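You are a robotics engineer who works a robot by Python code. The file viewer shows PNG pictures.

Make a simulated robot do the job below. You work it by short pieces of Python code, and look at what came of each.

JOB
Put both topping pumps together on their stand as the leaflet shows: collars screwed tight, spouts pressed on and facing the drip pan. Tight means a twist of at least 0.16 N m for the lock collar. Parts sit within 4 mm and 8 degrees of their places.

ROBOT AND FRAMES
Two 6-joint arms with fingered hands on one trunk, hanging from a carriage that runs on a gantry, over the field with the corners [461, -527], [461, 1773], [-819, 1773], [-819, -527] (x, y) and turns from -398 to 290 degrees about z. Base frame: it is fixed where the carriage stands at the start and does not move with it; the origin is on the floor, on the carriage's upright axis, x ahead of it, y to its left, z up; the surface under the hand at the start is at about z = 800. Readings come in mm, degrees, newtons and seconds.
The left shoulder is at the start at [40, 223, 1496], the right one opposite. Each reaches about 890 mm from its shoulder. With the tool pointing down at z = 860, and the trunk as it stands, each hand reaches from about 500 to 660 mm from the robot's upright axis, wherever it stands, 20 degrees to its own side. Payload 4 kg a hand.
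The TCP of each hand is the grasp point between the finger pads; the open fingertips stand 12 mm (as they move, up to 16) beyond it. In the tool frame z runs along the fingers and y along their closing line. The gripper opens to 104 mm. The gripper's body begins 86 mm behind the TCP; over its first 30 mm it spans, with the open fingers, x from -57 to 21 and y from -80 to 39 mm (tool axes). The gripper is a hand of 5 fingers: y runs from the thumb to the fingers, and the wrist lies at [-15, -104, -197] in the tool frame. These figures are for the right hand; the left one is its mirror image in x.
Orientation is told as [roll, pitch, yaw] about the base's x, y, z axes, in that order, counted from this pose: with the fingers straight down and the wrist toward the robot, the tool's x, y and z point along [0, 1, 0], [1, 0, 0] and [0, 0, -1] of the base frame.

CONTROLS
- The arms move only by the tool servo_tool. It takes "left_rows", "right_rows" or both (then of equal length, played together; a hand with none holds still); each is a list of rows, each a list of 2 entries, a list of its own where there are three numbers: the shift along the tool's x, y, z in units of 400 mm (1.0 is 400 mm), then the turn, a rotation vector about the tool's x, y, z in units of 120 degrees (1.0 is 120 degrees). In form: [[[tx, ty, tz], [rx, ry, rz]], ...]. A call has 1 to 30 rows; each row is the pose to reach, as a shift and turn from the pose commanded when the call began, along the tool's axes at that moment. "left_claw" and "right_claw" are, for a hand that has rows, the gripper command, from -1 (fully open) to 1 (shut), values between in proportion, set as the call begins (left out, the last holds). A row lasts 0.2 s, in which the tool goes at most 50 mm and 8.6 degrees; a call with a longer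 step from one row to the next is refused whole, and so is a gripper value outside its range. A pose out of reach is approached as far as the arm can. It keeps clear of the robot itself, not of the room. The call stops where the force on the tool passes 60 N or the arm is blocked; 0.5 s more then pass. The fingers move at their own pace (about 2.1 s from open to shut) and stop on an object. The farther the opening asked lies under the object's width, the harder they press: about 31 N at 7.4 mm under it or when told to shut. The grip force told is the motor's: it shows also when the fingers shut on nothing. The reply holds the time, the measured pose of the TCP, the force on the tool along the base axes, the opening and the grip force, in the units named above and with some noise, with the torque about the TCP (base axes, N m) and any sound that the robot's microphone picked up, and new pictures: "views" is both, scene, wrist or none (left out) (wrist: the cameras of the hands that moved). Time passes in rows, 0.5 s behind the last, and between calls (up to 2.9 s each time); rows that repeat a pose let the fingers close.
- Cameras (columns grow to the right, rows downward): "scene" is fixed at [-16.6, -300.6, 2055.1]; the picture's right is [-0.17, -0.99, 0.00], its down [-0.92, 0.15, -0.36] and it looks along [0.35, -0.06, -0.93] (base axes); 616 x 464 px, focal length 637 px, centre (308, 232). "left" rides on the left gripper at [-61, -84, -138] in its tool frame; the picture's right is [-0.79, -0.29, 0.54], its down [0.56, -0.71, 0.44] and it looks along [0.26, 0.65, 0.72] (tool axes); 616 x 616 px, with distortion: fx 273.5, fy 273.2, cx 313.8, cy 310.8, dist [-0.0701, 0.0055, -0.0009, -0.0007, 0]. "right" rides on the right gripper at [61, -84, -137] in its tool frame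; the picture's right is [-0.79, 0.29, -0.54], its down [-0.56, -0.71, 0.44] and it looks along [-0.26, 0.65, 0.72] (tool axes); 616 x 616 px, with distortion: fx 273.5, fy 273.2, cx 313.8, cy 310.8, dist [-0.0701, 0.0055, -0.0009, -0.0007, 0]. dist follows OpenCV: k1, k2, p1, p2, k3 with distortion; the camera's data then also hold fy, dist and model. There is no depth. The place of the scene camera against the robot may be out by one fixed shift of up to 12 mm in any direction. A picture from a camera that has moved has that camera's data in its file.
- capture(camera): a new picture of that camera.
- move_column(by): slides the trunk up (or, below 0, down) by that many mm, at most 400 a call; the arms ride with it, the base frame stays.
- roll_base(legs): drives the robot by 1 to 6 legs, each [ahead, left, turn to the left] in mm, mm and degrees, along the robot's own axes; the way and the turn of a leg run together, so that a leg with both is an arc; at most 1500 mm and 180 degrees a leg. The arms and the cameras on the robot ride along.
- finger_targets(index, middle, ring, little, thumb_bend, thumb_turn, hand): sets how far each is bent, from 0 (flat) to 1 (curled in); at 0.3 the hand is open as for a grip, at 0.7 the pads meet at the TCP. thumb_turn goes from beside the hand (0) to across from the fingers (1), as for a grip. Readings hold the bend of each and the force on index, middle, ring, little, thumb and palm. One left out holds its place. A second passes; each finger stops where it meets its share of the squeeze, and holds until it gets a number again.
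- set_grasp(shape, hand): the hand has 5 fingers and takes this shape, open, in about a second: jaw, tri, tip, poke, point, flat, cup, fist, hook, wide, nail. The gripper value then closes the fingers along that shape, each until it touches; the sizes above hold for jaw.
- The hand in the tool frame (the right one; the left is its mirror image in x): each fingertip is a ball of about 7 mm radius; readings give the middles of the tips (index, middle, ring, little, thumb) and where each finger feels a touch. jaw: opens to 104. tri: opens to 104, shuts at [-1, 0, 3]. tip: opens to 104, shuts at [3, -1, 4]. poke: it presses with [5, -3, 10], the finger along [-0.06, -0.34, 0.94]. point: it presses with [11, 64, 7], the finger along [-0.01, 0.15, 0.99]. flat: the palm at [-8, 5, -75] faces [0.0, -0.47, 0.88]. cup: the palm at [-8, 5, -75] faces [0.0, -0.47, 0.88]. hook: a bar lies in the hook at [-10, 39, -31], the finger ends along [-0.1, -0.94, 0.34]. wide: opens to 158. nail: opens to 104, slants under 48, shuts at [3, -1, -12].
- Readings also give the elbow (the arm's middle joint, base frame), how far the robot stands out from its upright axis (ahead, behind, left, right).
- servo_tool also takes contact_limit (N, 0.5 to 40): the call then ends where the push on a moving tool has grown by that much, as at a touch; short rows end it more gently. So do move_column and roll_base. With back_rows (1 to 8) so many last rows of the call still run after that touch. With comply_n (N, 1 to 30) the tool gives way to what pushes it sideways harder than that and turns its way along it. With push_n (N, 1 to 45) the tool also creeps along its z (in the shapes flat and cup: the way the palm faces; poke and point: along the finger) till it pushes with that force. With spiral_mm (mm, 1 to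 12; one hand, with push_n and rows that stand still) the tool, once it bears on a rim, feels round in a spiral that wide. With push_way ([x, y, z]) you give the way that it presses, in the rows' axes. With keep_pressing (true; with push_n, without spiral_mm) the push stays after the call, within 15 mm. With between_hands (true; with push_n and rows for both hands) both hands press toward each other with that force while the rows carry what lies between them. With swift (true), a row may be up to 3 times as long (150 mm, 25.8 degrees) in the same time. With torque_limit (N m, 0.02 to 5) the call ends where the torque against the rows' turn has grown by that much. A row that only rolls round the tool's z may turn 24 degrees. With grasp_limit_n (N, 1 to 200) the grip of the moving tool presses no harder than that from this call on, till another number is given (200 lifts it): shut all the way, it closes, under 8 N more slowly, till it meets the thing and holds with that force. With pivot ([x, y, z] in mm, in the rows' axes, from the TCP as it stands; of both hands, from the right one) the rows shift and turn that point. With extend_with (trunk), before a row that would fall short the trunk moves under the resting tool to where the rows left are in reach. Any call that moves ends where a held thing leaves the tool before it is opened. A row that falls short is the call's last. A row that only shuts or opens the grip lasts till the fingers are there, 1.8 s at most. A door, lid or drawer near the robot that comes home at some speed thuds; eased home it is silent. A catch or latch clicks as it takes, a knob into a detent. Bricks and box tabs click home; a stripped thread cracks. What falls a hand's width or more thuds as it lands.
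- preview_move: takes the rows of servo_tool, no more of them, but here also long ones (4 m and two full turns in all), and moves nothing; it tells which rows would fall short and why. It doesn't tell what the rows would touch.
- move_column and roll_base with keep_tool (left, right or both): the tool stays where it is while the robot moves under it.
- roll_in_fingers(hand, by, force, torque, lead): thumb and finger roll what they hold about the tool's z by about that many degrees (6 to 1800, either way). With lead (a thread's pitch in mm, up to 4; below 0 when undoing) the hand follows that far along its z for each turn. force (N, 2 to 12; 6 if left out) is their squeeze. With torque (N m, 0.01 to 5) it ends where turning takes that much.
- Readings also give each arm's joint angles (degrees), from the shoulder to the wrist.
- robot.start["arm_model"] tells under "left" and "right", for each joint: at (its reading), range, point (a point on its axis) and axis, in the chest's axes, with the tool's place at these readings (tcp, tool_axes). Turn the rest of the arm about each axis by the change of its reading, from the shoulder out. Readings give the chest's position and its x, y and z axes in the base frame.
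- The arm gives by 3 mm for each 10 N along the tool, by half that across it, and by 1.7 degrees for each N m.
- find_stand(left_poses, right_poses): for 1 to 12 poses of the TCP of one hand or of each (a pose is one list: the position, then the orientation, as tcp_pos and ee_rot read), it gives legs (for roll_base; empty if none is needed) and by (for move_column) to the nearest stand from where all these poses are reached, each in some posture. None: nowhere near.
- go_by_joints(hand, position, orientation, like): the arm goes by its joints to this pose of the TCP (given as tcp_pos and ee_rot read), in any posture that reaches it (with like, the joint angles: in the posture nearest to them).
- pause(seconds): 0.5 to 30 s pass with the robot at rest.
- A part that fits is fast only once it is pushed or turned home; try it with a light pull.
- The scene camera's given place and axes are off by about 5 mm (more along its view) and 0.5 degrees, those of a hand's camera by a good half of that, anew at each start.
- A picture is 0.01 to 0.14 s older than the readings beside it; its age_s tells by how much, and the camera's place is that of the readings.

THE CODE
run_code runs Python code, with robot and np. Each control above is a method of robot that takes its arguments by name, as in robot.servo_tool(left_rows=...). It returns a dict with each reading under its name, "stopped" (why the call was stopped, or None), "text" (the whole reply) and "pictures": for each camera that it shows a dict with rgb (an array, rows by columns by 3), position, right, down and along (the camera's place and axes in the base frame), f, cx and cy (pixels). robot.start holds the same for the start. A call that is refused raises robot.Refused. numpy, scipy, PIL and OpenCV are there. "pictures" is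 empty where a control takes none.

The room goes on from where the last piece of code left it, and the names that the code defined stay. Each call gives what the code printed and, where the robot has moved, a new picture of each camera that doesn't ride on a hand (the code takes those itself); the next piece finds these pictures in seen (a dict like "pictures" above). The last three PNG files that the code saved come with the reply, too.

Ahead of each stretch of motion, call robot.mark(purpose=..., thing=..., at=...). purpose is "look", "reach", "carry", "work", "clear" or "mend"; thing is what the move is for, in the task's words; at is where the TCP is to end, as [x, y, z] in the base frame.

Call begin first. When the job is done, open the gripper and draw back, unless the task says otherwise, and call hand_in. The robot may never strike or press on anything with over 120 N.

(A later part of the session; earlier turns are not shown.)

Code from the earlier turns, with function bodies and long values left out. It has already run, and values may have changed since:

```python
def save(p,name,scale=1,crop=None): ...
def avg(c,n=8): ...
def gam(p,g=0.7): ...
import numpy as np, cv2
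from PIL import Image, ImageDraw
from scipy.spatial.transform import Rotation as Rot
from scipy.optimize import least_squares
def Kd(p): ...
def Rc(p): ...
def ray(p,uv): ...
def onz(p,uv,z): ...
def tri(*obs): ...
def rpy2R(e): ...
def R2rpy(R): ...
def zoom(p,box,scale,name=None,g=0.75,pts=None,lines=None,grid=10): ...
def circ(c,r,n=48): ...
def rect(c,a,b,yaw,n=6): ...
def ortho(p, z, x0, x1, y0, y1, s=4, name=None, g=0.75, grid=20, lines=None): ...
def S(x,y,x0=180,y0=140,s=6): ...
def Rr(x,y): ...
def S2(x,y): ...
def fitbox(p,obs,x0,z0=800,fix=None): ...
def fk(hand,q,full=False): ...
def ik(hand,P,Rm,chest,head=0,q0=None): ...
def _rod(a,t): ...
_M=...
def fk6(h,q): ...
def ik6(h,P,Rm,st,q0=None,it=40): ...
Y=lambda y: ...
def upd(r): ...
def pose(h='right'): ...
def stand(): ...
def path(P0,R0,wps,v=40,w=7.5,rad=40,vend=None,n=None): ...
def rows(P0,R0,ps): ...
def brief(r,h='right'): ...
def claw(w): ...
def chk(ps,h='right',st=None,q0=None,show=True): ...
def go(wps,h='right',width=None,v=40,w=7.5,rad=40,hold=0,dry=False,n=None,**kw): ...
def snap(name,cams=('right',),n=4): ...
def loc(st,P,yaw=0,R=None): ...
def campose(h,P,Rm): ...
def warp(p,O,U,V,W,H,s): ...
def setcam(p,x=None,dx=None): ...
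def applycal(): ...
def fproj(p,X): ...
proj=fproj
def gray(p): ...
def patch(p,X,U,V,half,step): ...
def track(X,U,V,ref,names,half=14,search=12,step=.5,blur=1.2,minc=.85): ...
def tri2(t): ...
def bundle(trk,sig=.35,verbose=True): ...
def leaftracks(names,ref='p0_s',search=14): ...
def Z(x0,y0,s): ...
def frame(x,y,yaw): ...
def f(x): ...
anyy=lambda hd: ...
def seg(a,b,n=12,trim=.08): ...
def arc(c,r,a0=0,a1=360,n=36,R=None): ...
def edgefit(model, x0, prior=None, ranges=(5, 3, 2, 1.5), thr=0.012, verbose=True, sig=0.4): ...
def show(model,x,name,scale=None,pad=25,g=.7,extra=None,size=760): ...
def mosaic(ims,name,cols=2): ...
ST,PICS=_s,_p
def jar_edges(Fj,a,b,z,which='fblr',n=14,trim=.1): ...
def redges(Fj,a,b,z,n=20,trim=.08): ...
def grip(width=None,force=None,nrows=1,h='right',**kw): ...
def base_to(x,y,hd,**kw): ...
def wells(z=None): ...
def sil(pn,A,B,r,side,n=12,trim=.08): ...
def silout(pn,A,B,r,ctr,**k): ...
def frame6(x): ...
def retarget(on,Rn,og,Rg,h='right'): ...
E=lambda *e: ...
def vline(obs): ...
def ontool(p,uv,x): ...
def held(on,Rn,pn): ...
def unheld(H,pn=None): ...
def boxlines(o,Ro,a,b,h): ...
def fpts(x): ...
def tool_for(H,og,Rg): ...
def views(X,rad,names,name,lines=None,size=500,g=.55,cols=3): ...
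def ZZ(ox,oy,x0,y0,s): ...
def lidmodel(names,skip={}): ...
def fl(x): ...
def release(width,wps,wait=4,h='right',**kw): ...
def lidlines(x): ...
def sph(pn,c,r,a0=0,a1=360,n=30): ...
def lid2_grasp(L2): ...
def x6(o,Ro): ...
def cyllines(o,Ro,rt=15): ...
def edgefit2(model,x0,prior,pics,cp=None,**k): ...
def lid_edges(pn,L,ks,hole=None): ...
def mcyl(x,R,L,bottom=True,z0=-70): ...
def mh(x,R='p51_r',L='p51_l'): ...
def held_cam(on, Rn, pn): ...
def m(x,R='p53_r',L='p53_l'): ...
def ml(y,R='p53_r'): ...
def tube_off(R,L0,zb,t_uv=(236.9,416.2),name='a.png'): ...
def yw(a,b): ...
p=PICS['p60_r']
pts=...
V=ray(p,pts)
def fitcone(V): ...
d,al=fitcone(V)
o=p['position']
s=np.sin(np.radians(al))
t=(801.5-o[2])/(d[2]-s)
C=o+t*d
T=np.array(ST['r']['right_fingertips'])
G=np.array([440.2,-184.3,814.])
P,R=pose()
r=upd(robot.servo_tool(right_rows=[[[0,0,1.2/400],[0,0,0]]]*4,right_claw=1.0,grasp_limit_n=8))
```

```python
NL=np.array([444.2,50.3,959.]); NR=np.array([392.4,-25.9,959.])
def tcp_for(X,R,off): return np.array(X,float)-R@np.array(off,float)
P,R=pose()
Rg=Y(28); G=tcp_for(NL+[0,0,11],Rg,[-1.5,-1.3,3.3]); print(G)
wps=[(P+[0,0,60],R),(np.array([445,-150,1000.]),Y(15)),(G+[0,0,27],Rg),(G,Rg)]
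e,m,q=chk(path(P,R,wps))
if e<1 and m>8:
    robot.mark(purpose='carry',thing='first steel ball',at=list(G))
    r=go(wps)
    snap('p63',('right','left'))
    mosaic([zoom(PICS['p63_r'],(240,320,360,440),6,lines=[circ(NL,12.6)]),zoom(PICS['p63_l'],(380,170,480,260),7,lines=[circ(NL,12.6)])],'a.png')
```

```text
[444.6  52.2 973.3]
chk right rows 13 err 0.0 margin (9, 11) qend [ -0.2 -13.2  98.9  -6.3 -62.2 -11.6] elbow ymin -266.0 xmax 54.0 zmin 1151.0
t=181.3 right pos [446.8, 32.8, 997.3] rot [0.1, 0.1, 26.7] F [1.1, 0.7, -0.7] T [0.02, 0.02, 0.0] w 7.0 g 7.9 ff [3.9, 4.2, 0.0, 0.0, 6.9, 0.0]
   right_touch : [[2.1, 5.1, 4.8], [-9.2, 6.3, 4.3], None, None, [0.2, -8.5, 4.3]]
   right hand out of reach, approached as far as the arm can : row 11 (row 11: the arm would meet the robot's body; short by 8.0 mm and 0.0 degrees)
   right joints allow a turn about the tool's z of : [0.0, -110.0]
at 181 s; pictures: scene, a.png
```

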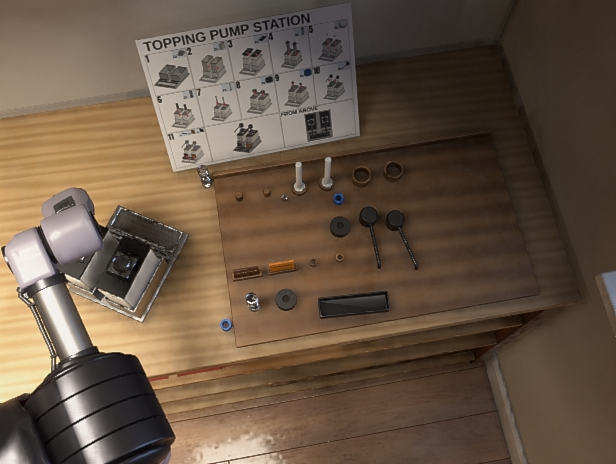

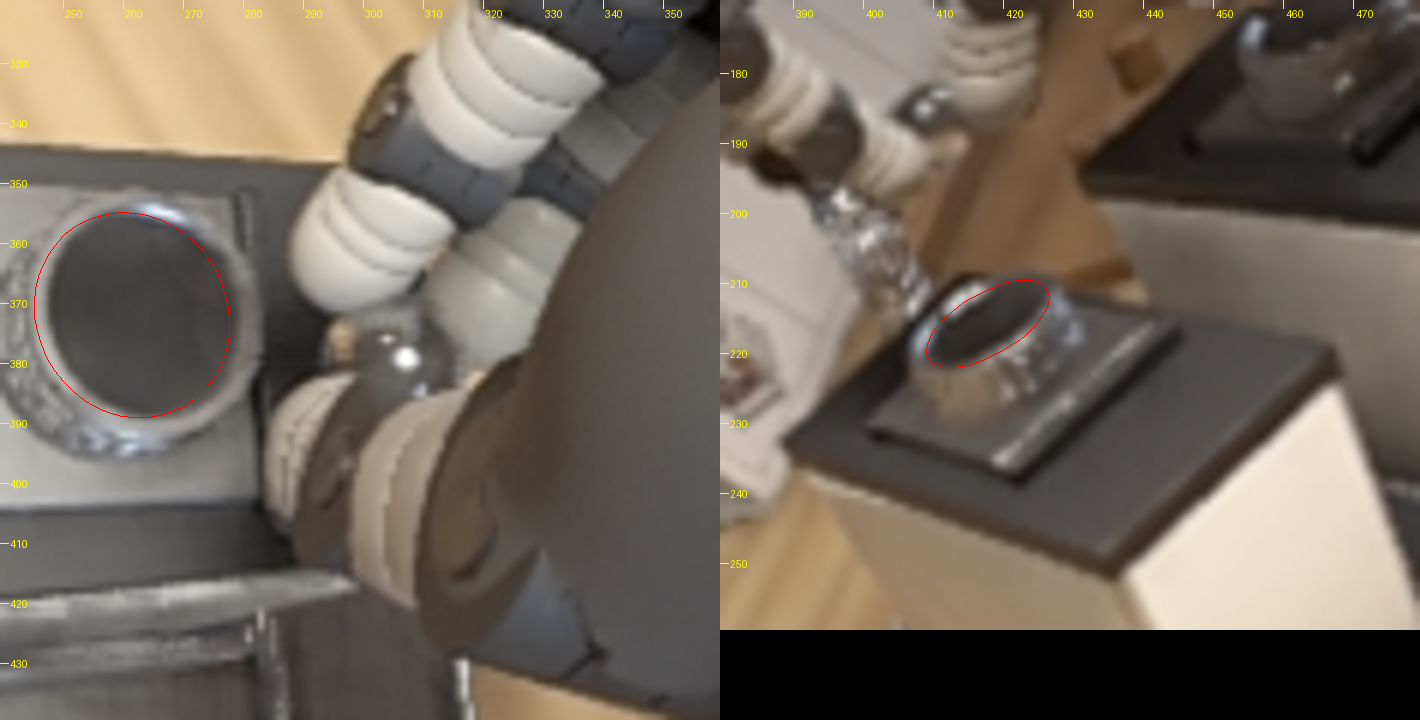

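```python
def prev(wps,h='right',**k):
    P0,R0=pose(h); ps=path(P0,R0,wps,**k); e,m,q=chk(ps,h)
    t=robot.preview_move(**{h+'_rows':rows(P0,R0,ps)[:30]})
    print('   preview:',t['text'][:400]); return t
Rg=Y(48); G=tcp_for(NL+[0.3,-.7,11],Rg,[-1.5,-1.3,3.6]); print(G)
wps=[(G+[0,-2,16],Y(44)),(G,Rg)]
t=prev(wps); print({k:v for k,v in t.items() if k not in('text','pictures')})
```

```text
[444.3  51.6 973.6]
chk right rows 5 err 0.0 margin (12, 0) qend [  2.1  -6.9  99.8  11.4 -69.6 -31. ] elbow ymin -82.0 xmax 71.0 zmin 1156.0
   preview: every row is in reach
right fingertips at the last pose, as now bent (base frame): [[444.0, 62.0, 971.0], [457.0, 53.0, 972.0], [459.0, 31.0, 1042.0], [470.0, 19.0, 1046.0], [433.0, 42.0, 973.0]]
{'stopped': None, 'every row is in reach': '', 'right fingertips at the last pose, as now bent (base frame)': [[444.0, 62.0, 971.0], [457.0, 53.0, 972.0], [459.0, 31.0, 1042.0], [470.0, 19.0, 1046.0], [433.0, 42.0, 973.0]]}
at 181 s; pictures: scene
```

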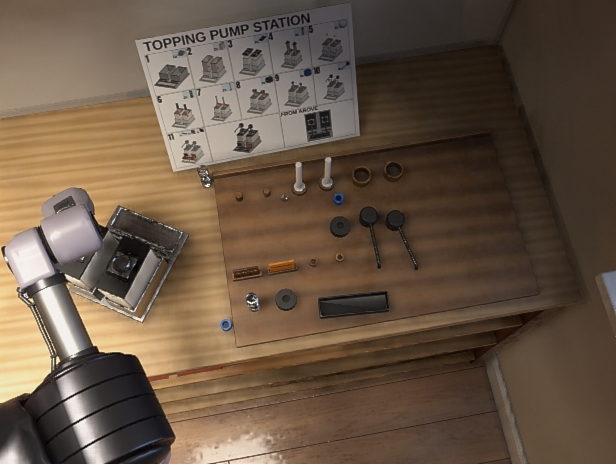

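```python
def mv(wps,h='right',**kw):
    pk={k:kw[k] for k in ('v','w','rad','n') if k in kw}
    P0,R0=pose(h); ps=path(P0,R0,wps,**pk); e,m,q=chk(ps,h)
    t=robot.preview_move(**{h+'_rows':rows(P0,R0,ps)[:30]})
    if 'every row is in reach' not in t['text'] or len(ps)>30:
        print('NOT MOVED',len(ps),t['text'][:600]); raise RuntimeError('unreachable')
    return go(wps,h=h,**kw)
robot.mark(purpose='carry',thing='first steel ball',at=list(G))
r=mv(wps)
snap('p64',('right','left'))
mosaic([zoom(PICS['p64_r'],(240,320,360,440),6,lines=[circ(NL,12.6)]),zoom(PICS['p64_l'],(380,170,480,260),7,lines=[circ(NL,12.6)])],'a.png')
```

```text
chk right rows 5 err 0.0 margin (12, 0) qend [  2.1  -6.9  99.8  11.4 -69.6 -31. ] elbow ymin -82.0 xmax 71.0 zmin 1156.0
t=182.7 right pos [443.9, 51.7, 976.4] rot [-0.3, 0.1, 48.0] F [0.8, -0.2, -0.3] T [0.03, 0.0, 0.01] w 7.0 g 8.0 ff [3.8, 4.2, 0.0, 0.0, 7.0, 0.1]
   right_touch : [[1.4, 4.5, 4.9], [-7.4, 5.7, 3.8], None, None, [-1.0, -8.1, 3.0]]
   right joints allow a turn about the tool's z of : [10.0, -100.0]
at 183 s; pictures: scene, a.png
```

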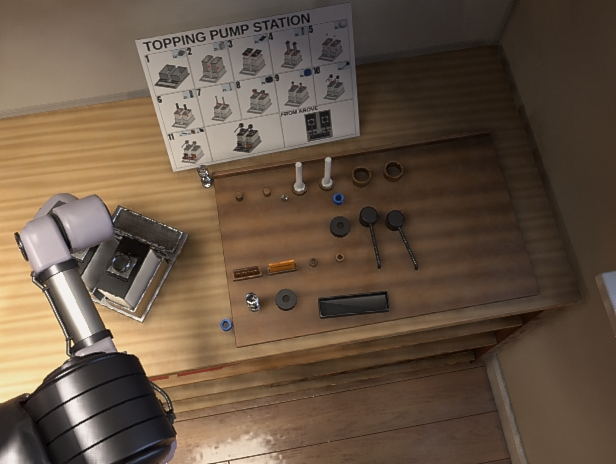

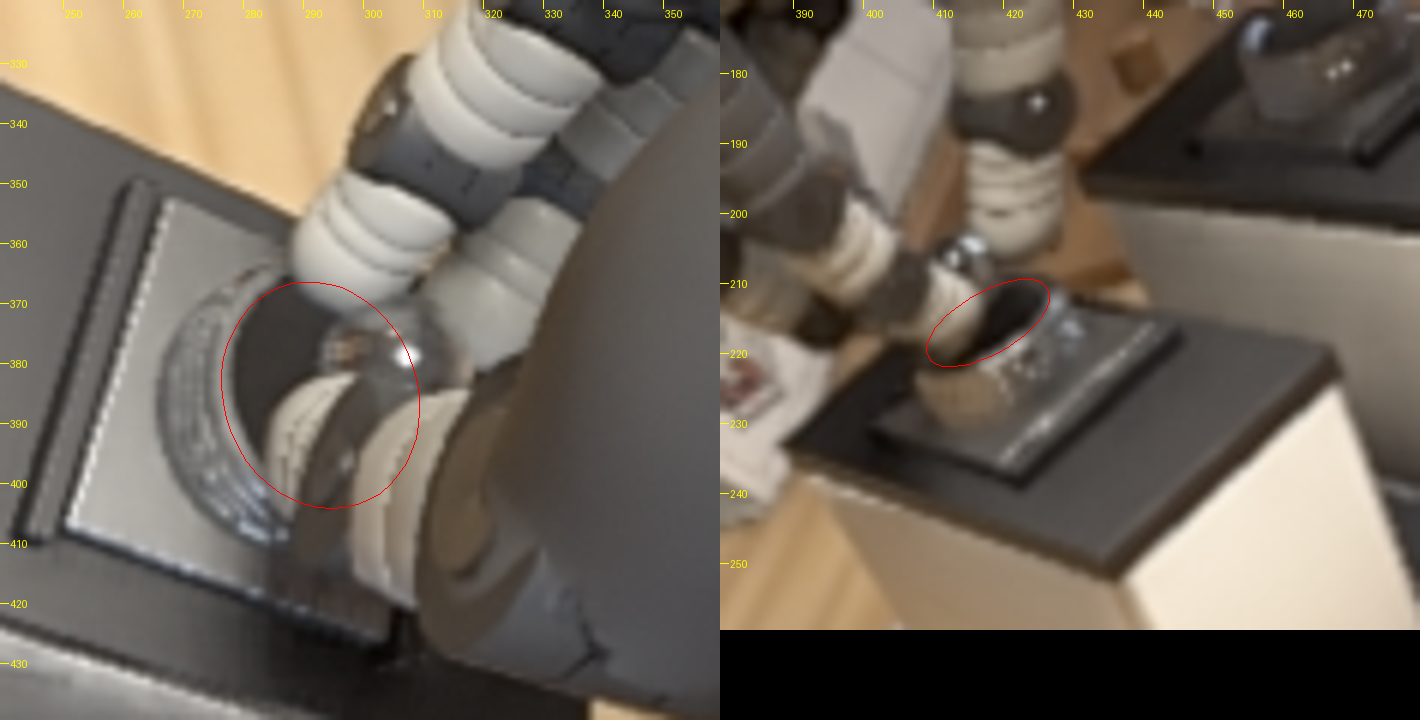

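```python
print(tri((PICS['p64_r'],[305.2,379]),(PICS['p64_l'],[413.3,208.3])), onz(PICS['p64_r'],[305.2,379],972.8))
def toolcam(name,hname=None):
    p=PICS[name]; P,R=PICS[hname or name[:-1]+'r']['tcp']
    q=dict(p); q['position']=R.T@(p['position']-P)
    for k in ('right','down','along'): q[k]=R.T@np.array(p[k])
    return q
L=[n for n in PICS if n.endswith('_l') and n[:-1]+'r' in PICS]
for n in L:
    q=toolcam(n); print(n,q['position'].round(),proj(q,[0,0,-50.]).round(), PICS[n[:-1]+'r']['tcp'][0].round())
```

```text
(array([445. ,  50.6, 972.4]), [0.45, 0.21]) [445.   50.6 972.8]
p0_l [ 734.  179. -137.] [-999. -999.] [ 328. -372. 1091.]
p1_l [ 535. -253. -150.] [399.  97.] [ 450. -410. 1009.]
p2_l [ 535. -253. -151.] [399.  96.] [ 472. -516. 1010.]
p3_l [ 394. -682. -188.] [404.  95.] [ 474. -713.  973.]
p4_l [ 371. -608. -254.] [421. 128.] [ 466. -639.  909.]
p5_l [ 371. -608. -254.] [421. 128.] [ 466. -639.  909.]
p7_l [ 546. -320.  -95.] [400.  46.] [ 440. -559. 1069.]
p8_l [ 547. -322.  -96.] [401.  47.] [ 452. -256. 1068.]
p9_l [ 329.  135. -176.] [369. 188.] [441.  52. 986.]
p10_l [ 327.  134. -253.] [392. 232.] [445.  52. 915.]
p11_l [ 353. -528. -133.] [402.  76.] [ 469. -249. 1029.]
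p12_l [ 355. -529. -132.] [402.  74.] [ 568. -703. 1029.]
p17_l [ 334. -508. -192.] [394.  42.] [ 488. -227. 1083.]
p18_l [269. 363. -93.] [467.  95.] [374. -51. 995.]
p19_l [ 267.  377. -164.] [485. 149.] [373. -48. 921.]
p20_l [ 273. -620. -160.] [469.  47.] [ 400. -298. 1001.]
p24_l [ 489. -436. -160.] [437.  69.] [ 456. -256. 1002.]
p25_l [ 330.  168. -198.] [402. 180.] [443.  48. 964.]
p26_l [ 330.  168. -221.] [407. 194.] [445.  49. 944.]
p27_l [ 329.  164. -223.] [408. 197.] [444.  51. 940.]
p33_l [ 334. -517. -154.] [453.  61.] [ 391. -129. 1005.]
p34_l [ 280. -404. -198.] [472. 109.] [359.  -8. 959.]
p35_l [ 273. -403. -226.] [477. 124.] [358.  -6. 938.]
p36_l [ 170. -637. -144.] [446.  49.] [ 407. -172. 1020.]
p41_l [ 497. -365.  -60.] [417.   7.] [ 434. -221. 1099.]
p42_l [317. 179. -82.] [347.  88.] [ 443.   53. 1089.]
p43_l [310. 193. -89.] [354.  98.] [ 442.   53. 1077.]
p44_l [312. 194. -82.] [356.  96.] [ 440.   52. 1076.]
p45_l [314. 190. -82.] [353.  98.] [ 444.   52. 1076.]
p46_l [314. 193. -78.] [353.  94.] [ 442.   51. 1080.]
p47_l [ 311.  192. -188.] [399. 176.] [440.  51. 973.]
p48_l [ 315.  183. -201.] [403. 186.] [442.  54. 959.]
p49_l [ 751. -149. -184.] [441.  72.] [ 479. -364.  973.]
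p50_l [ 746. -154. -214.] [446.  84.] [ 477. -361.  948.]
p51_l [ 726. -130. -161.] [434.  64.] [ 477. -335.  998.]
p52_l [373. 181. -76.] [415.  35.] [ 390.  -24. 1084.]
p53_l [339. 237. -76.] [414.  41.] [ 390.  -22. 1079.]
p55_l [340. 236. -78.] [415.  42.] [ 391.  -22. 1077.]
p56_l [340. 235. -90.] [419.  55.] [ 391.  -21. 1065.]
p57_l [ 342.  239. -182.] [451. 128.] [390. -24. 973.]
p58_l [ 336.  245. -198.] [454. 141.] [392. -21. 958.]
p60_l [ 573.  -79. -295.] [462. 155.] [ 441. -180.  865.]
p63_l [ 384.  -14. -163.] [390. 153.] [447.  33. 997.]
p64_l [ 347.  115. -187.] [396. 175.] [444.  52. 976.]
at 183 s; pictures: none, as the robot has not moved
```

```python
def handview(n,sc=None,size=520,pts=None,lines=None):
    q=toolcam(n); c=proj(q,np.array([[x,y,z] for x in(-60,70) for y in(-110,70) for z in(-170,15.)]))
    box=(max(0,c[:,0].min()),max(0,c[:,1].min()),min(616,c[:,0].max()),min(616,c[:,1].max()))
    sc=size/max(box[2]-box[0],box[3]-box[1])
    im=zoom(q,box,sc,g=.6,grid=20,pts=pts,lines=lines); ImageDraw.Draw(im).text((30,25),n,fill=(255,255,255)); return im
mosaic([handview(n,size=700) for n in ['p60_l','p63_l','p58_l','p36_l']],'a.png')
mosaic([handview(n,size=700) for n in ['p19_l','p34_l','p4_l','p64_l']],'b.png')
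```

```text
at 183 s; pictures: a.png, b.png
```

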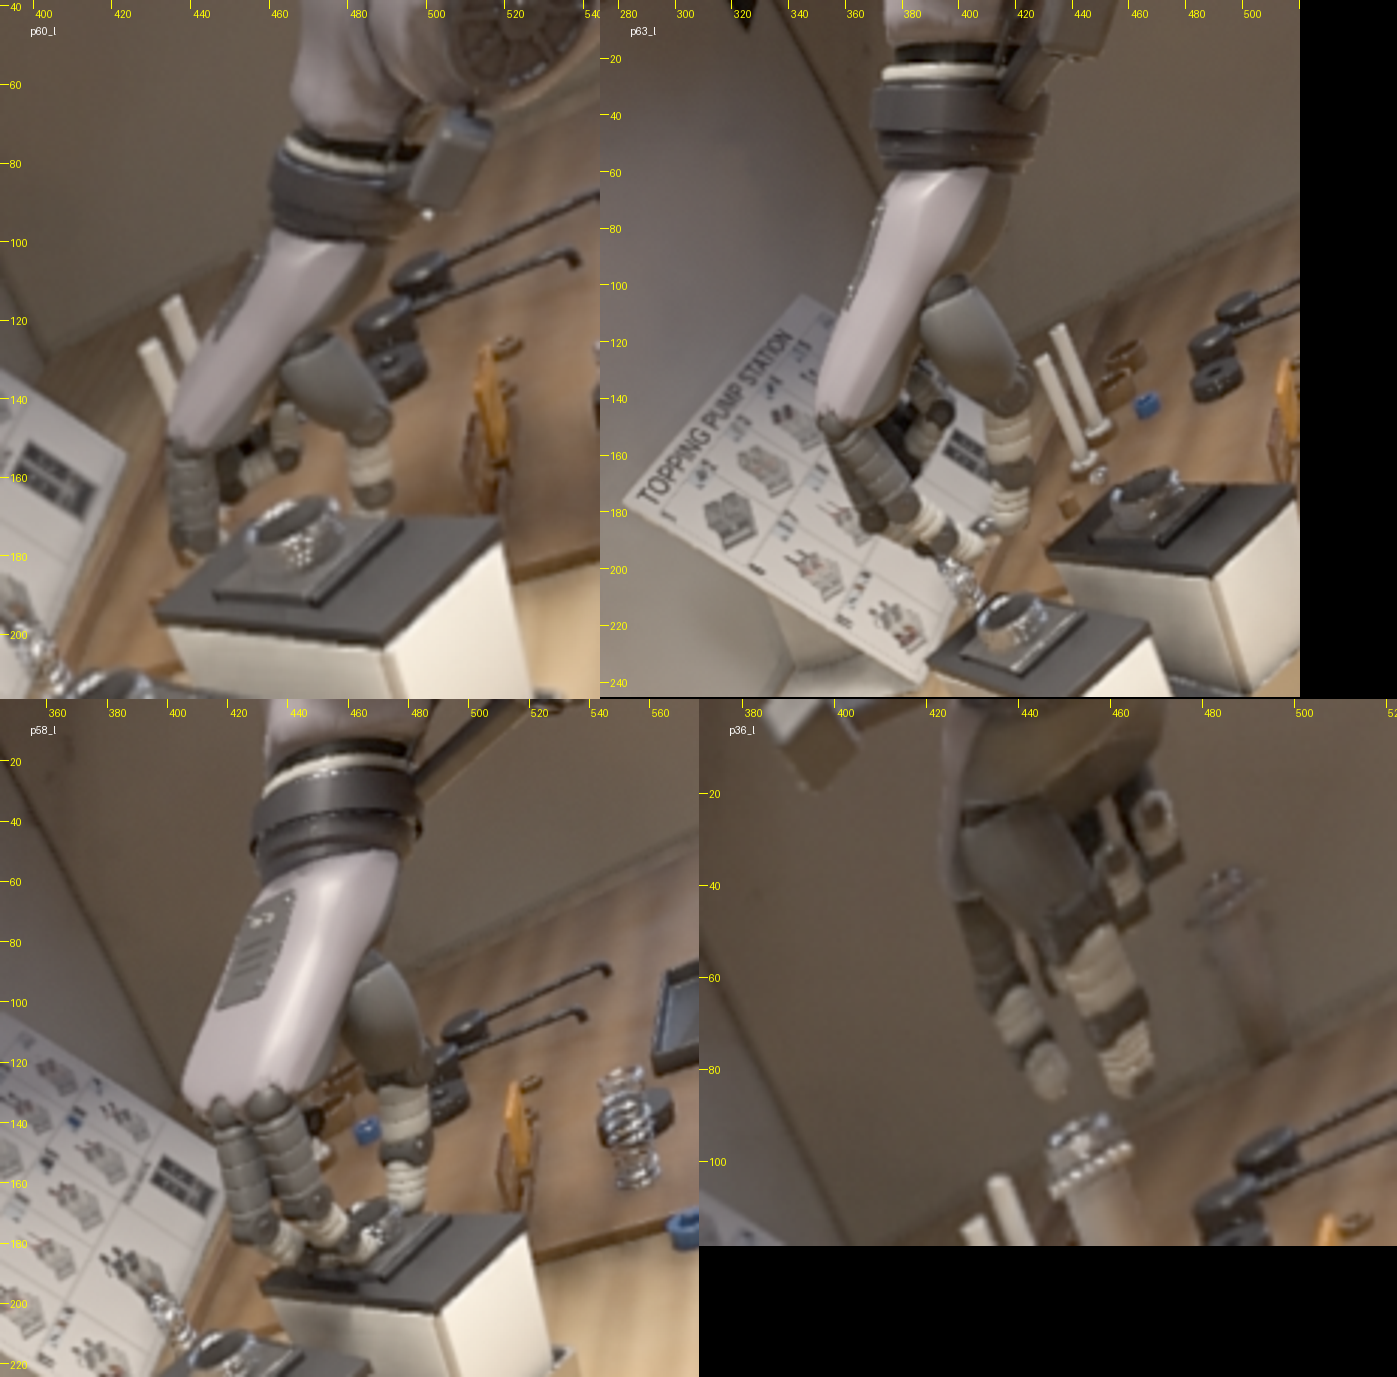

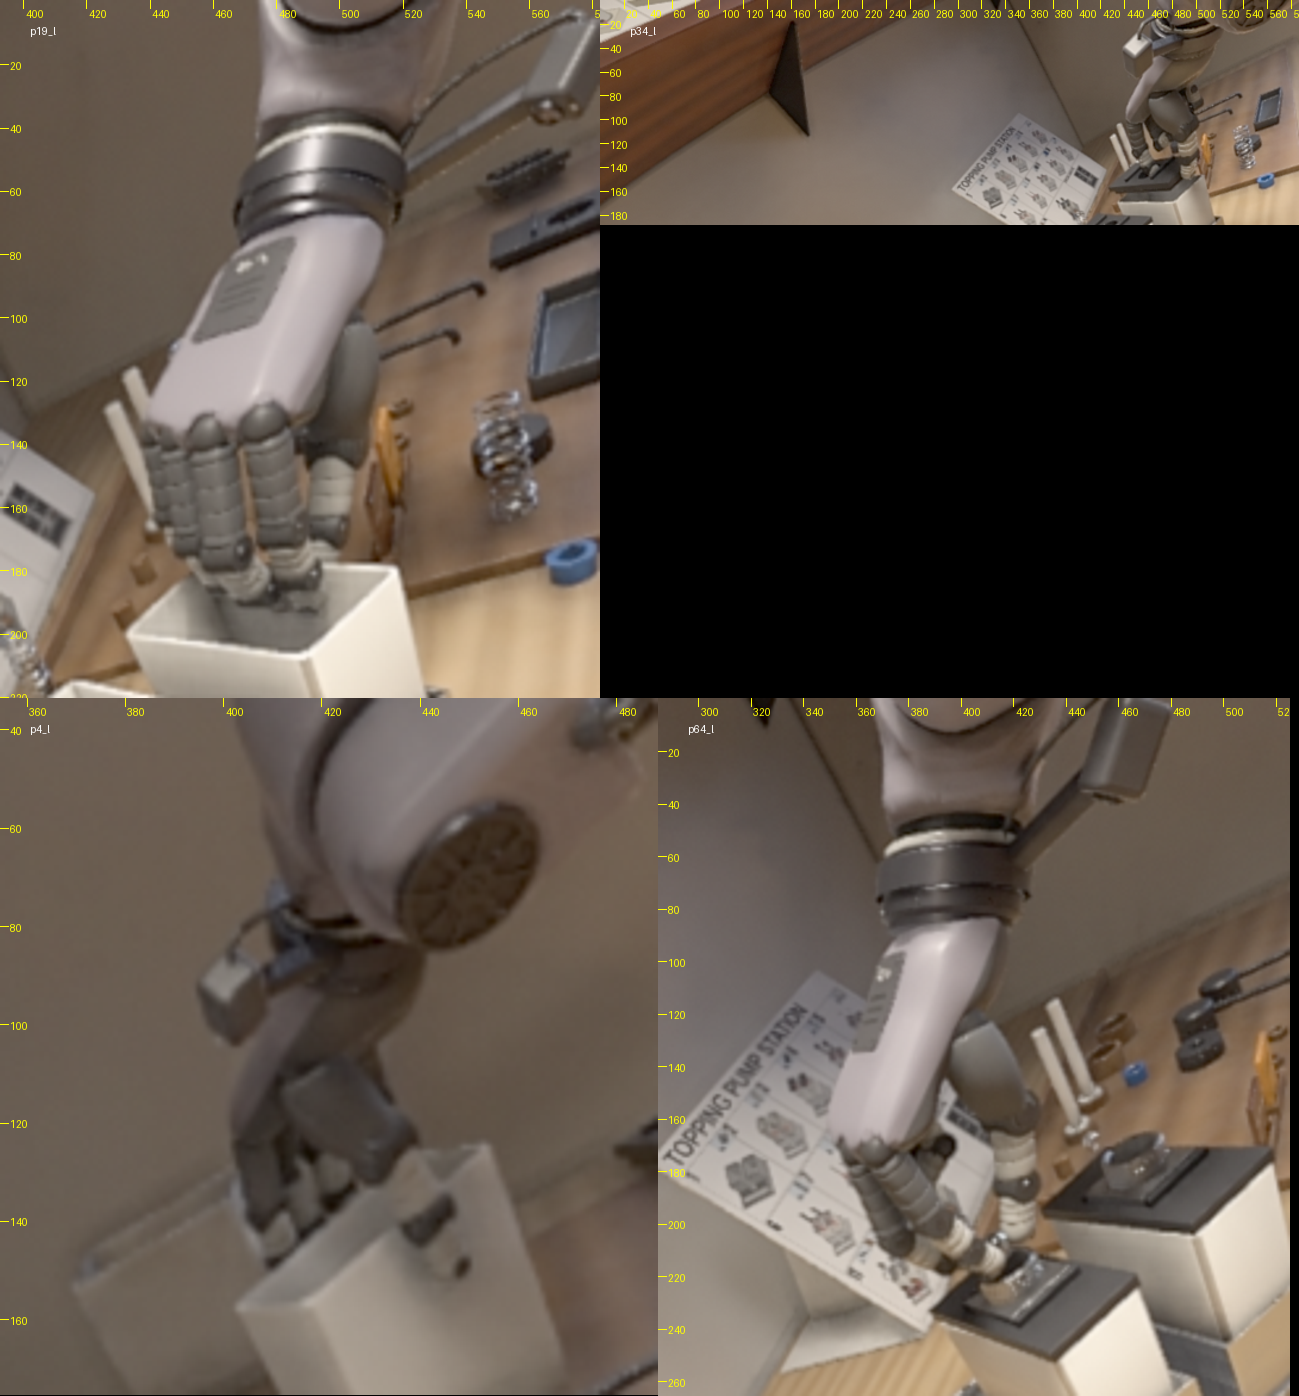

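```python
def onx(q,uv,x):
    v=ray(q,uv); o=q['position']; return (o+v*(x-o[0])/v[0]).round()
q=toolcam('p63_l'); f=lambda X,Y_:[280+(X-618)/2.83,20+(Y_-58)/2.83]
for n,(X,Y_,x) in dict(iMCP=(832,420,12),iPIP=(897,500,10),iDIP=(940,540,8),itip=(968,545,6),mPIP=(872,515,-10),tCMC=(950,300,5),tMCP=(1010,395,2),tIP=(1012,475,0),ttip=(1007,515,0),rPIP=(910,455,-27),rDIP=(940,412,-27),back=(890,175,5),back2=(820,380,10),heel=(1003,205,-15),heel2=(965,270,0),palm=(880,415,10),w1=(958,135,-15),w2=(955,60,-15),wL=(873,110,-15),wR=(1045,130,-15)).items(): print(n,onx(q,f(X,Y_),x))
q=toolcam('p60_l'); f=lambda X,Y_:[400+(X-33)/3.93,40+(Y_-5)/3.93]
for n,(X,Y_,x) in dict(iMCP=(183,442,12),iPIP=(198,545,10),tCMC=(310,360,5),tMCP=(368,425,2),tIP=(373,492,0),rPIP=(232,490,-27),rDIP=(287,457,-27),rtip=(287,420,-27),w1=(335,205,-15),w2=(350,140,-15),cam=(428,212,61),cam2=(468,125,70),j5=(490,30,30)).items(): print(n,onx(q,f(X,Y_),x))
```

```text
iMCP [ 12.  31. -83.]
iPIP [ 10.  25. -37.]
iDIP [ 8. 18. -8.]
itip [6. 8. 2.]
mPIP [-10.  41. -30.]
tCMC [  5. -30. -92.]
tMCP [  2. -35. -46.]
tIP [  0. -22. -14.]
ttip [  0. -13.   2.]
rPIP [-27.  13. -39.]
rDIP [-27.  -7. -48.]
back [   5.  -31. -141.]
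back2 [ 10.  27. -98.]
heel [ -15.  -63. -106.]
heel2 [  0. -40. -97.]
palm [ 10.  14. -72.]
w1 [ -15.  -59. -136.]
w2 [ -15.  -68. -156.]
wL [ -15.  -37. -161.]
wR [ -15.  -86. -119.]
iMCP [ 12.  32. -81.]
iPIP [ 10.  44. -30.]
tCMC [  5. -26. -87.]
tMCP [  2. -39. -47.]
tIP [  0. -33. -14.]
rPIP [-27.  27. -32.]
rDIP [-27.  -1. -36.]
rtip [-27.  -6. -53.]
w1 [ -15.  -52. -134.]
w2 [ -15.  -64. -154.]
cam [  61.  -82. -137.]
cam2 [  70.  -99. -159.]
j5 [  30. -114. -173.]
at 183 s; pictures: none, as the robot has not moved
```

```python
src='''
def caps(a,b,ra,rb=None,tag=''):
    a=np.array(a,float); b=np.array(b,float); rb=ra if rb is None else rb
    n=max(2,int(np.linalg.norm(b-a)/max(3,ra*.45))+2); t=np.linspace(0,1,n)
    return [(a+(b-a)*s,ra+(rb-ra)*s,tag) for s in t]
def hand(shape='tri',w=30,h='right'):
    S=[]; ty=w/2+7.3
    ix=np.interp(w,[0,104],[6,11]); 
    def fing(mcp,tip,pipy,tag,r=9.5):
        pip=[(mcp[0]+tip[0])/2,pipy,tip[2]-36]; dip=[tip[0],tip[1]+.42*(pipy-tip[1])+2,tip[2]-11]
        return caps(mcp,pip,r+1,r,tag)+caps(pip,dip,r,8.3,tag)+caps(dip,tip,8,7.4,tag+'tip')
    def curl(mcp,pip,dip,tip,tag): return caps(mcp,pip,10,9.5,tag)+caps(pip,dip,9.5,8.5,tag)+caps(dip,tip,8,7.5,tag)
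    S+=fing([12,31,-82],[ix,ty,3.8],np.interp(ty,[9,24.5,58],[29,44,63]),'index')
    if shape in('tri','jaw'): S+=fing([-10,33,-80],[-10,ty,3.8],np.interp(ty,[10,24.6,59],[41,50,64]),'middle')
    else: S+=curl([-10,33,-80],[-10,24,-30],[-10,-4,-36],[-10,-7,-54],'middle')
    if shape=='jaw':
        S+=fing([-29,30,-80],[np.interp(w,[0,104],[-26,-31]),ty,0],np.interp(ty,[10,24.6,59],[38,48,63]),'ring')
        S+=fing([-47,24,-84],[np.interp(w,[0,104],[-45,-55]),ty,np.interp(w,[0,104],[-12,-18])],np.interp(ty,[10,24.6,59],[25,36,52]),'little',8.5)
    else:
        S+=curl([-29,30,-80],[-27,22,-34],[-27,-4,-40],[-26.5,-7,-56],'ring')+curl([-47,24,-84],[-45,15,-45],[-43,-6,-48],[-42,-10,-63],'little')
    my=np.interp(-ty,[-60,-26,-13],[-54,-40,-35])
    S+=caps([5,-28,-88],[2,my,-47],18,13.5,'thumb')+caps([2,my,-47],[0,-ty-7,-14],11,9.5,'thumb')+caps([0,-ty-7,-14],[0,-ty,3],9,7.5,'thumbtip')
    for x in (7,-8,-24,-41): S+=caps([x,22,-88],[x*.6-6,-42,-119],16,21,'palm')
    S+=caps([-15,-56,-137],[-15,-104,-197],35,38,'wrist')+caps([-35,-104,-197],[5,-104,-197],46,46,'wrist')
    S+=caps([62,-86,-140],[70,-99,-159],17,17,'camera')+caps([15,-65,-150],[62,-90,-150],8,8,'camera')
    C=np.array([s[0] for s in S]); 
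    if h=='left': C[:,0]*=-1
    return C,np.array([s[1] for s in S]),np.array([s[2] for s in S])
def sdf(o,X):
    if o[0]=='cyl':
        _,x,y,r,z0,z1=o; d=np.c_[np.hypot(X[:,0]-x,X[:,1]-y)-r,np.abs(X[:,2]-(z0+z1)/2)-(z1-z0)/2]
    elif o[0]=='box':
        _,x,y,a,b,yaw,z0,z1=o; c,s=np.cos(np.radians(yaw)),np.sin(np.radians(yaw)); dx=X[:,0]-x; dy=X[:,1]-y
        d=np.c_[np.abs(c*dx+s*dy)-a/2,np.abs(-s*dx+c*dy)-b/2,np.abs(X[:,2]-(z0+z1)/2)-(z1-z0)/2]
    elif o[0]=='cap':
        _,a,b,r=o; a=np.array(a,float); b=np.array(b,float); t=np.clip((X-a)@(b-a)/((b-a)@(b-a)),0,1); return np.linalg.norm(X-a-t[:,None]*(b-a),axis=1)-r
    elif o[0]=='obb':
        _,c,Rm,hs=o; d=np.abs((X-c)@Rm)-hs
    return np.linalg.norm(np.maximum(d,0),axis=1)+np.minimum(d.max(1),0)
def clear(ps,shape='tri',w=30,h='right',skip=(),top=4,extra=None,show=True,obs=None):
    C,r,tag=hand(shape,w,h)
    if extra is not None:
        C=np.r_[C,[e[0] for e in extra]]; r=np.r_[r,[e[1] for e in extra]]; tag=np.r_[tag,[e[2] for e in extra]]
    if isinstance(ps,tuple): ps=[ps]
    X=np.concatenate([P+C@R.T for P,R in ps]); rr=np.tile(r,len(ps)); out=[]
    for n,o in (obs or OBS).items():
        if any(n.startswith(s) for s in skip): continue
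        d=sdf(o,X)-rr; i=d.argmin(); out.append((round(float(d[i]),1),n,str(tag[i%len(r)]),int(i//len(r))))
    out.sort()
    if show: print('clear',out[:top])
    return out
def dense(P,R,ps,k=3):
    out=[]; ps=[(P,R)]+list(ps)
    for (a,Ra),(b,Rb) in zip(ps[:-1],ps[1:]):
        rv=Rot.from_matrix(Rb@Ra.T).as_rotvec()
        for t in np.arange(1,k+1)/k: out.append((a+(b-a)*t,Rot.from_rotvec(rv*t).as_matrix()@Ra))
    return out
def TR(yaw,ax=0,ay=0):
    # hand at yaw, then tilted about its own x (ax) and y (ay)
    return Y(yaw)@Rot.from_euler('XY',[ax,ay],degrees=True).as_matrix()
'''
open('hand.py','w').write(src); exec(src)
s=PICS['p59_s']
print('pegs',onz(s,[238.5,194.5],830),onz(s,[266.3,190],830),onz(s,[238.7,197.5],812),onz(s,[266.5,193.5],812))
Rl=np.array([[158,0,256],[0,1,0],[-256,0,158]],float).T; Rl/=np.linalg.norm(Rl,axis=0)
OBS=dict(table=('box',530,0,660,2000,0,700,801.5),board=('box',421,-512,378,620,0,800,811.7),lip=('box',615,-512,10,620,0,800,826),
 rod1=('cyl',550.9,-381.4,6,812,924),rod2=('cyl',550.6,-441.4,6,812,924),cup1=('cyl',550.9,-381.4,15,812,840),cup2=('cyl',550.6,-441.4,15,812,840),
 peg1=('cyl',548,-247,8,812,828),peg2=('cyl',548,-308,8,812,828),
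 labB=('box',378,-240,12,62,0,812,850),labO=('box',380,-315,12,62,0,812,850),
 spring1=('cyl',310,-245,12,812,885),spring2=('cyl',595,-185,12,801,875),
 col1=('cyl',309.7,-313.4,21,812,828),col2=('cyl',445.1,-449.3,21,812,828),ring1=('cyl',282.2,-187.6,11,801,813.4),ring2=('cyl',508.9,-457.9,11,812,822.4),
 head1=('cyl',455,-513,18,812,840),head2=('cyl',437.5,-563,18,812,840),pan=('box',271,-449,38,133,0,812,825),
 jarL=('box',444.2,50.3,110,58,-33,812,940),jarR=('box',392.4,-25.9,110,58,-33,812,940),neckL=('cyl',444.2,50.3,16.5,940,959),neckR=('cyl',392.4,-25.9,16.5,940,959),
 wells=('box',417.9,10.8,118,160,-33,802,864),plate=('box',452,-11,205,169,-33,800,814),
 leaflet=('obb',np.array([729,-321,930.]),Rl,np.array([152,212,2.])),wall=('box',910,0,100,3000,0,0,2500),rwall=('box',400,-967,2000,100,0,0,2500))
B2c=np.array([530,-346,819.5]); res=[]
q0=np.array([-10,20,70,0,-30,0.])
for yaw in range(-100,101,10):
  for ax in (-20,-10,0,10,20):
    for ay in (-30,-20,-10,0,10,20,30):
        R=TR(yaw,ax,ay); P=B2c-R@np.array([-1.5,0,3.5])
        C,r,tag=hand('tri',26); zmin=((P+C@R.T)[:,2]-r).min(); P[2]+=max(0,812.5-zmin); lift=max(0,812.5-zmin)
        o=clear((P,R),'tri',26,skip=('table','board'),show=False)
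        if o[0][0]>3 and lift<4.6:
            q,e,m,_=ik6('right',P,R,stand(),q0); res.append((o[0],yaw,ax,ay,round(lift,1),round(e,1),round(m)))
res.sort(key=lambda t:-t[0][0])
for t in res[:30]: print(t)
```

```text
pegs [ 549.9 -252.   830. ] [ 549.9 -311.3  830. ] [ 551.2 -250.6  812. ] [ 550.1 -310.5  812. ]
((6.7, 'peg2', 'index', 0), 10, -10, -30, np.float64(4.3), np.float64(0.0), 12)
((5.5, 'cup1', 'middletip', 0), 0, -10, -30, np.float64(4.3), np.float64(0.0), 9)
((5.1, 'peg2', 'middletip', 0), 70, -10, -30, np.float64(4.3), np.float64(23.6), 3)
((4.9, 'peg2', 'middletip', 0), 80, -10, -30, np.float64(4.3), np.float64(51.3), 12)
((4.8, 'cup1', 'thumbtip', 0), 90, -10, -30, np.float64(4.3), np.float64(71.0), 14)
((4.5, 'rod1', 'little', 0), 0, -10, -20, np.float64(4.1), np.float64(0.0), 12)
at 183 s; pictures: none, as the robot has not moved
```

```python
OBS['peg1']=('cyl',550.3,-251,7.5,812,826); OBS['peg2']=('cyl',550,-311,7.5,812,826)
for shape,off in (('tri',[-1.5,0,3.5]),('tip',[3,0,3.5])):
  res=[]
  C,r,tag=hand(shape,26)
  for yaw in range(-40,91,5):
    for ax in (-15,-10,-5,0,5):
      for ay in (-40,-35,-30,-25,-20,-15,-10,0):
        R=TR(yaw,ax,ay); P=B2c-R@np.array(off)
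        zmin=((P+C@R.T)[:,2]-r).min(); lift=max(0,812.2-zmin); P[2]+=lift
        if lift>4.6: continue
        o=clear((P,R),shape,26,skip=('table','board'),show=False)
        if o[0][0]>3:
            q,e,m,_=ik6('right',P,R,stand(),q0)
            if e<1: res.append((o[0][:3],o[1][:3],yaw,ax,ay,float(round(lift,1)),round(m),q.round()))
  res.sort(key=lambda t:-t[0][0])
  print(shape)
  for t in res[:14]: print(t)
mosaic([zoom(PICS['p49_r'],(0,0,616,616),1.2,grid=50,pts=[B2c]),zoom(PICS['p41_r'],(0,0,616,616),1.2,grid=50,pts=[B2c])],'a.png')
```

```text
tri
((7.2, 'cup1', 'middletip'), (7.3, 'peg2', 'index'), 5, -10, -30, 4.0, 10, array([  7.,  25.,  30., -97., -14., 104.]))
((6.9, 'cup1', 'middletip'), (7.3, 'rod1', 'little'), 5, -10, -25, 3.9, 12, array([   6.,   27.,   32., -101.,   -9.,  113.]))
((6.5, 'peg2', 'index'), (7.6, 'cup1', 'middletip'), 5, -10, -35, 4.2, 8, array([  9.,  23.,  28., -98., -20., 101.]))
((6.4, 'cup1', 'middletip'), (7.9, 'peg2', 'index'), 0, -10, -40, 4.3, 1, array([ 14.,  20.,  21., -96., -28.,  98.]))
((6.3, 'cup1', 'middletip'), (6.7, 'peg2', 'index'), 0, -5, -40, 4.2, 2, array([ 14.,  19.,  22., -84., -27.,  83.]))
((5.9, 'cup1', 'middletip'), (8.8, 'peg2', 'index'), 0, -10, -35, 4.2, 6, array([ 11.,  21.,  26., -90., -24.,  96.]))
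((5.9, 'cup1', 'middletip'), (7.7, 'peg2', 'index'), 0, -5, -35, 3.6, 7, array([ 12.,  20.,  27., -76., -23.,  79.]))
((5.7, 'peg2', 'index'), (7.3, 'cup1', 'middletip'), 5, -5, -30, 2.9, 11, array([  9.,  23.,  31., -73., -14.,  78.]))
((5.7, 'peg2', 'indextip'), (6.7, 'rod1', 'little'), 10, -10, -25, 3.9, 14, array([   5.,   31.,   34., -131.,   -4.,  142.]))
((5.5, 'cup1', 'middletip'), (9.8, 'peg2', 'index'), 0, -10, -30, 4.0, 9, array([  9.,  23.,  29., -86., -19.,  96.]))
((5.5, 'cup1', 'middletip'), (8.4, 'peg2', 'index'), 0, -5, -30, 2.9, 10, array([ 10.,  21.,  30., -68., -19.,  74.]))
((5.4, 'peg2', 'index'), (8.0, 'cup1', 'middletip'), 5, -10, -40, 4.3, 4, array([  11.,   21.,   24., -101.,  -25.,  101.]))
((5.2, 'cup1', 'middletip'), (8.1, 'rod1', 'little'), 0, -10, -25, 3.9, 11, array([  7.,  24.,  31., -84., -14.,  98.]))
((5.0, 'peg2', 'index'), (9.0, 'cup1', 'middletip'), 10, -10, -30, 4.0, 11, array([   6.,   27.,   31., -113.,  -10.,  120.]))
tip
((14.7, 'rod1', 'ring'), (14.8, 'cup1', 'indextip'), -5, -15, -30, 3.6, 7, array([  9.,  22.,  27., -94., -24., 108.]))
((14.5, 'cup1', 'indextip'), (15.7, 'peg2', 'index'), -5, -15, -35, 3.4, 2, array([ 12.,  20.,  22., -97., -29., 107.]))
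((14.3, 'cup1', 'indextip'), (14.5, 'peg2', 'index'), -5, -15, -40, 3.2, -6, array([  17.,   19.,   14., -102.,  -34.,  109.]))
((14.1, 'rod1', 'little'), (14.5, 'peg2', 'indextip'), 0, -15, -30, 3.6, 8, array([   8.,   24.,   28., -102.,  -20.,  115.]))
((13.9, 'peg2', 'index'), (14.5, 'cup1', 'indextip'), -5, -10, -35, 1.6, 3, array([ 13.,  20.,  23., -86., -27.,  93.]))
((13.5, 'peg2', 'index'), (16.3, 'cup1', 'indextip'), 0, -15, -35, 3.4, 5, array([  10.,   22.,   25., -103.,  -26.,  111.]))
((13.0, 'cup1', 'indextip'), (14.4, 'rod1', 'ring'), -10, -15, -30, 3.6, 4, array([ 12.,  20.,  24., -88., -28., 104.]))
((12.7, 'cup1', 'indextip'), (17.9, 'peg2', 'index'), -10, -15, -35, 3.4, -2, array([ 15.,  19.,  18., -93., -33., 105.]))
((12.7, 'cup1', 'indextip'), (15.3, 'rod1', 'little'), -10, -10, -35, 1.6, -1, array([ 16.,  19.,  19., -83., -31.,  93.]))
((12.5, 'cup1', 'indextip'), (15.1, 'peg2', 'index'), -10, -10, -40, 1.4, -13, array([ 23.,  18.,   7., -94., -35., 100.]))
((12.5, 'cup1', 'indextip'), (14.5, 'peg2', 'index'), -10, -5, -40, 1.3, -11, array([ 23.,  18.,   9., -84., -33.,  88.]))
((12.5, 'cup1', 'indextip'), (12.7, 'rod1', 'little'), -10, 0, -40, 3.1, -10, array([ 24.,  17.,  10., -73., -32.,  75.]))
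((12.5, 'peg2', 'index'), (14.3, 'cup1', 'indextip'), -5, -10, -40, 1.4, -4, array([ 17.,  19.,  16., -93., -32.,  97.]))
((12.4, 'peg2', 'indextip'), (12.9, 'rod1', 'little'), 5, -15, -30, 3.6, 10, array([   6.,   26.,   30., -114.,  -17.,  125.]))
at 183 s; pictures: a.png
```

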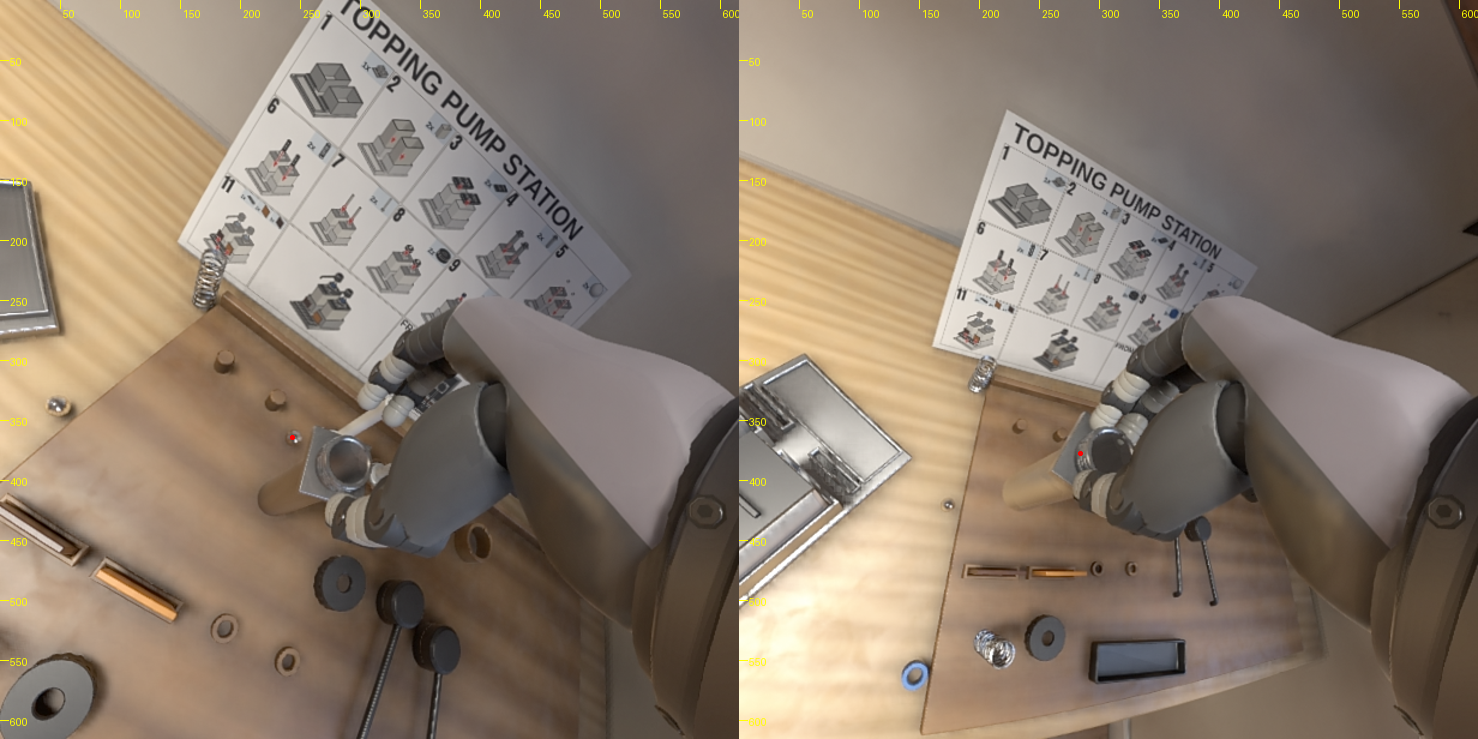

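```python
st=stand(); print(st)
def reach(P,R,st,q0=None):
    q,e,m,pts=ik6('right',P,R,st,np.array([-5,20,70,0,-40,0.]) if q0 is None else q0); return q.round(),round(float(e),1),round(m)
tests={'ball2':(np.array([530,-346,826.]),TR(3,-5,-28)),'ball2hov':(np.array([520,-325,880.]),TR(3,-5,-28)),
'spr2':(np.array([595,-185,865.]),Y(10)),'spr1':(np.array([310,-245,875.]),Y(0)),'pl1':(np.array([551,-381,915.]),Y(0)),'pl2':(np.array([551,-441,915.]),Y(0)),
'Lhigh':(np.array([444,50,1085.]),Y(48)),'Rhigh':(np.array([392,-26,1085.]),Y(40)),'Llow':(np.array([444,50,975.]),Y(48)),'Rlow':(np.array([392,-26,975.]),Y(30)),'col2':(np.array([445,-449,826.]),Y(0)),'head2':(np.array([437,-563,832.]),Y(0))}
for dz in (0,-40,-80):
    print('dz',dz)
    for n,(P,R) in tests.items(): print('  ',n,reach(P,R,(st[0],st[1],st[2]+dz,st[3])))
print(_M['right']['rg'])
```

```text
(-67.6, 60.9, 1496.6, 19.7)
dz 0
   ball2 (array([  9.,  23.,  32., -66., -15.,  73.]), 0.0, 12)
   ball2hov (array([ -1.,  21.,  61., -33., -31.,  40.]), 0.0, 41)
   spr2 (array([ 19.,  17.,  50.,  20., -33.,  -4.]), 0.0, 30)
   spr1 (array([-36.,  21.,  98.,  -9., -30.,  44.]), 0.0, 30)
   pl1 (array([  3.,  39.,  63.,  39., -34.,   4.]), 0.0, 43)
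   pl2 (array([  7.,  43.,  51.,  55., -33., -13.]), 0.0, 31)
   Lhigh (array([  7.,  -9., 115.,   8., -89., -27.]), 0.0, 14)
   Rhigh (array([ -7.,   1., 130.,  13., -87., -16.]), 0.0, 14)
   Llow (array([  2.,  -7., 100.,  12., -70., -31.]), 0.0, 16)
   Rlow (array([-13.,  -3., 113.,   4., -64., -13.]), 0.0, 20)
   col2 (array([ -5.,  40.,  49.,  69., -20., -27.]), 0.0, 29)
   head2 (array([  5.,  48.,  26., 104., -27., -65.]), 32.7, 6)
dz -40
   ball2 (array([  2.,  23.,  52., -36., -25.,  44.]), 0.0, 32)
   ball2hov (array([ -5.,  24.,  73., -25., -39.,  33.]), 0.0, 47)
   spr2 (array([ 15.,  19.,  62.,  18., -42.,   1.]), 0.0, 42)
   spr1 (array([-40.,  25., 107.,  -8., -35.,  47.]), 0.0, 26)
   pl1 (array([ -2.,  43.,  73.,  38., -38.,  12.]), 0.0, 53)
   pl2 (array([  0.,  48.,  63.,  52., -35.,  -2.]), 0.0, 43)
   Lhigh (array([ 10., -10., 120.,   8., -97., -26.]), 0.0, 13)
   Rhigh (array([ -4.,   1., 135.,  13., -96., -14.]), 0.0, 9)
   Llow (array([  3.,  -7., 106.,  10., -77., -30.]), 0.0, 16)
   Rlow (array([-12.,  -4., 120.,   4., -72., -12.]), 0.0, 19)
   col2 (array([-14.,  44.,  63.,  55., -21.,  -4.]), 0.0, 43)
   head2 (array([ -5.,  51.,  39., 104., -29., -54.]), 12.4, 19)
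dz -80
   ball2 (array([ -2.,  25.,  66., -25., -34.,  34.]), 0.0, 46)
   ball2hov (array([ -7.,  26.,  83., -19., -46.,  29.]), 0.0, 49)
   spr2 (array([ 12.,  21.,  72.,  18., -49.,   5.]), 0.0, 44)
   spr1 (array([-44.,  30., 115.,  -8., -40.,  52.]), 0.0, 22)
   pl1 (array([ -7.,  49.,  81.,  39., -41.,  19.]), 0.0, 59)
   pl2 (array([ -6.,  53.,  72.,  52., -37.,   8.]), 0.0, 52)
   Lhigh (array([  14.,  -11.,  123.,    7., -104.,  -25.]), 0.0, 11)
   Rhigh (array([   1.,    1.,  139.,   14., -104.,  -12.]), 0.0, 5)
   Llow (array([  5.,  -8., 112.,   9., -84., -28.]), 0.0, 15)
   Rlow (array([-10.,  -5., 126.,   3., -80., -12.]), 0.0, 18)
   col2 (array([-22.,  49.,  73.,  47., -21.,  12.]), 0.0, 44)
   head2 (array([ -9.,  56.,  44., 102., -28., -47.]), 0.0, 24)
[[ -66.  170.]
 [ -23.  147.]
 [   2.  144.]
 [-164.  164.]
 [-115.  115.]
 [-172.  172.]]
at 183 s; pictures: none, as the robot has not moved
```

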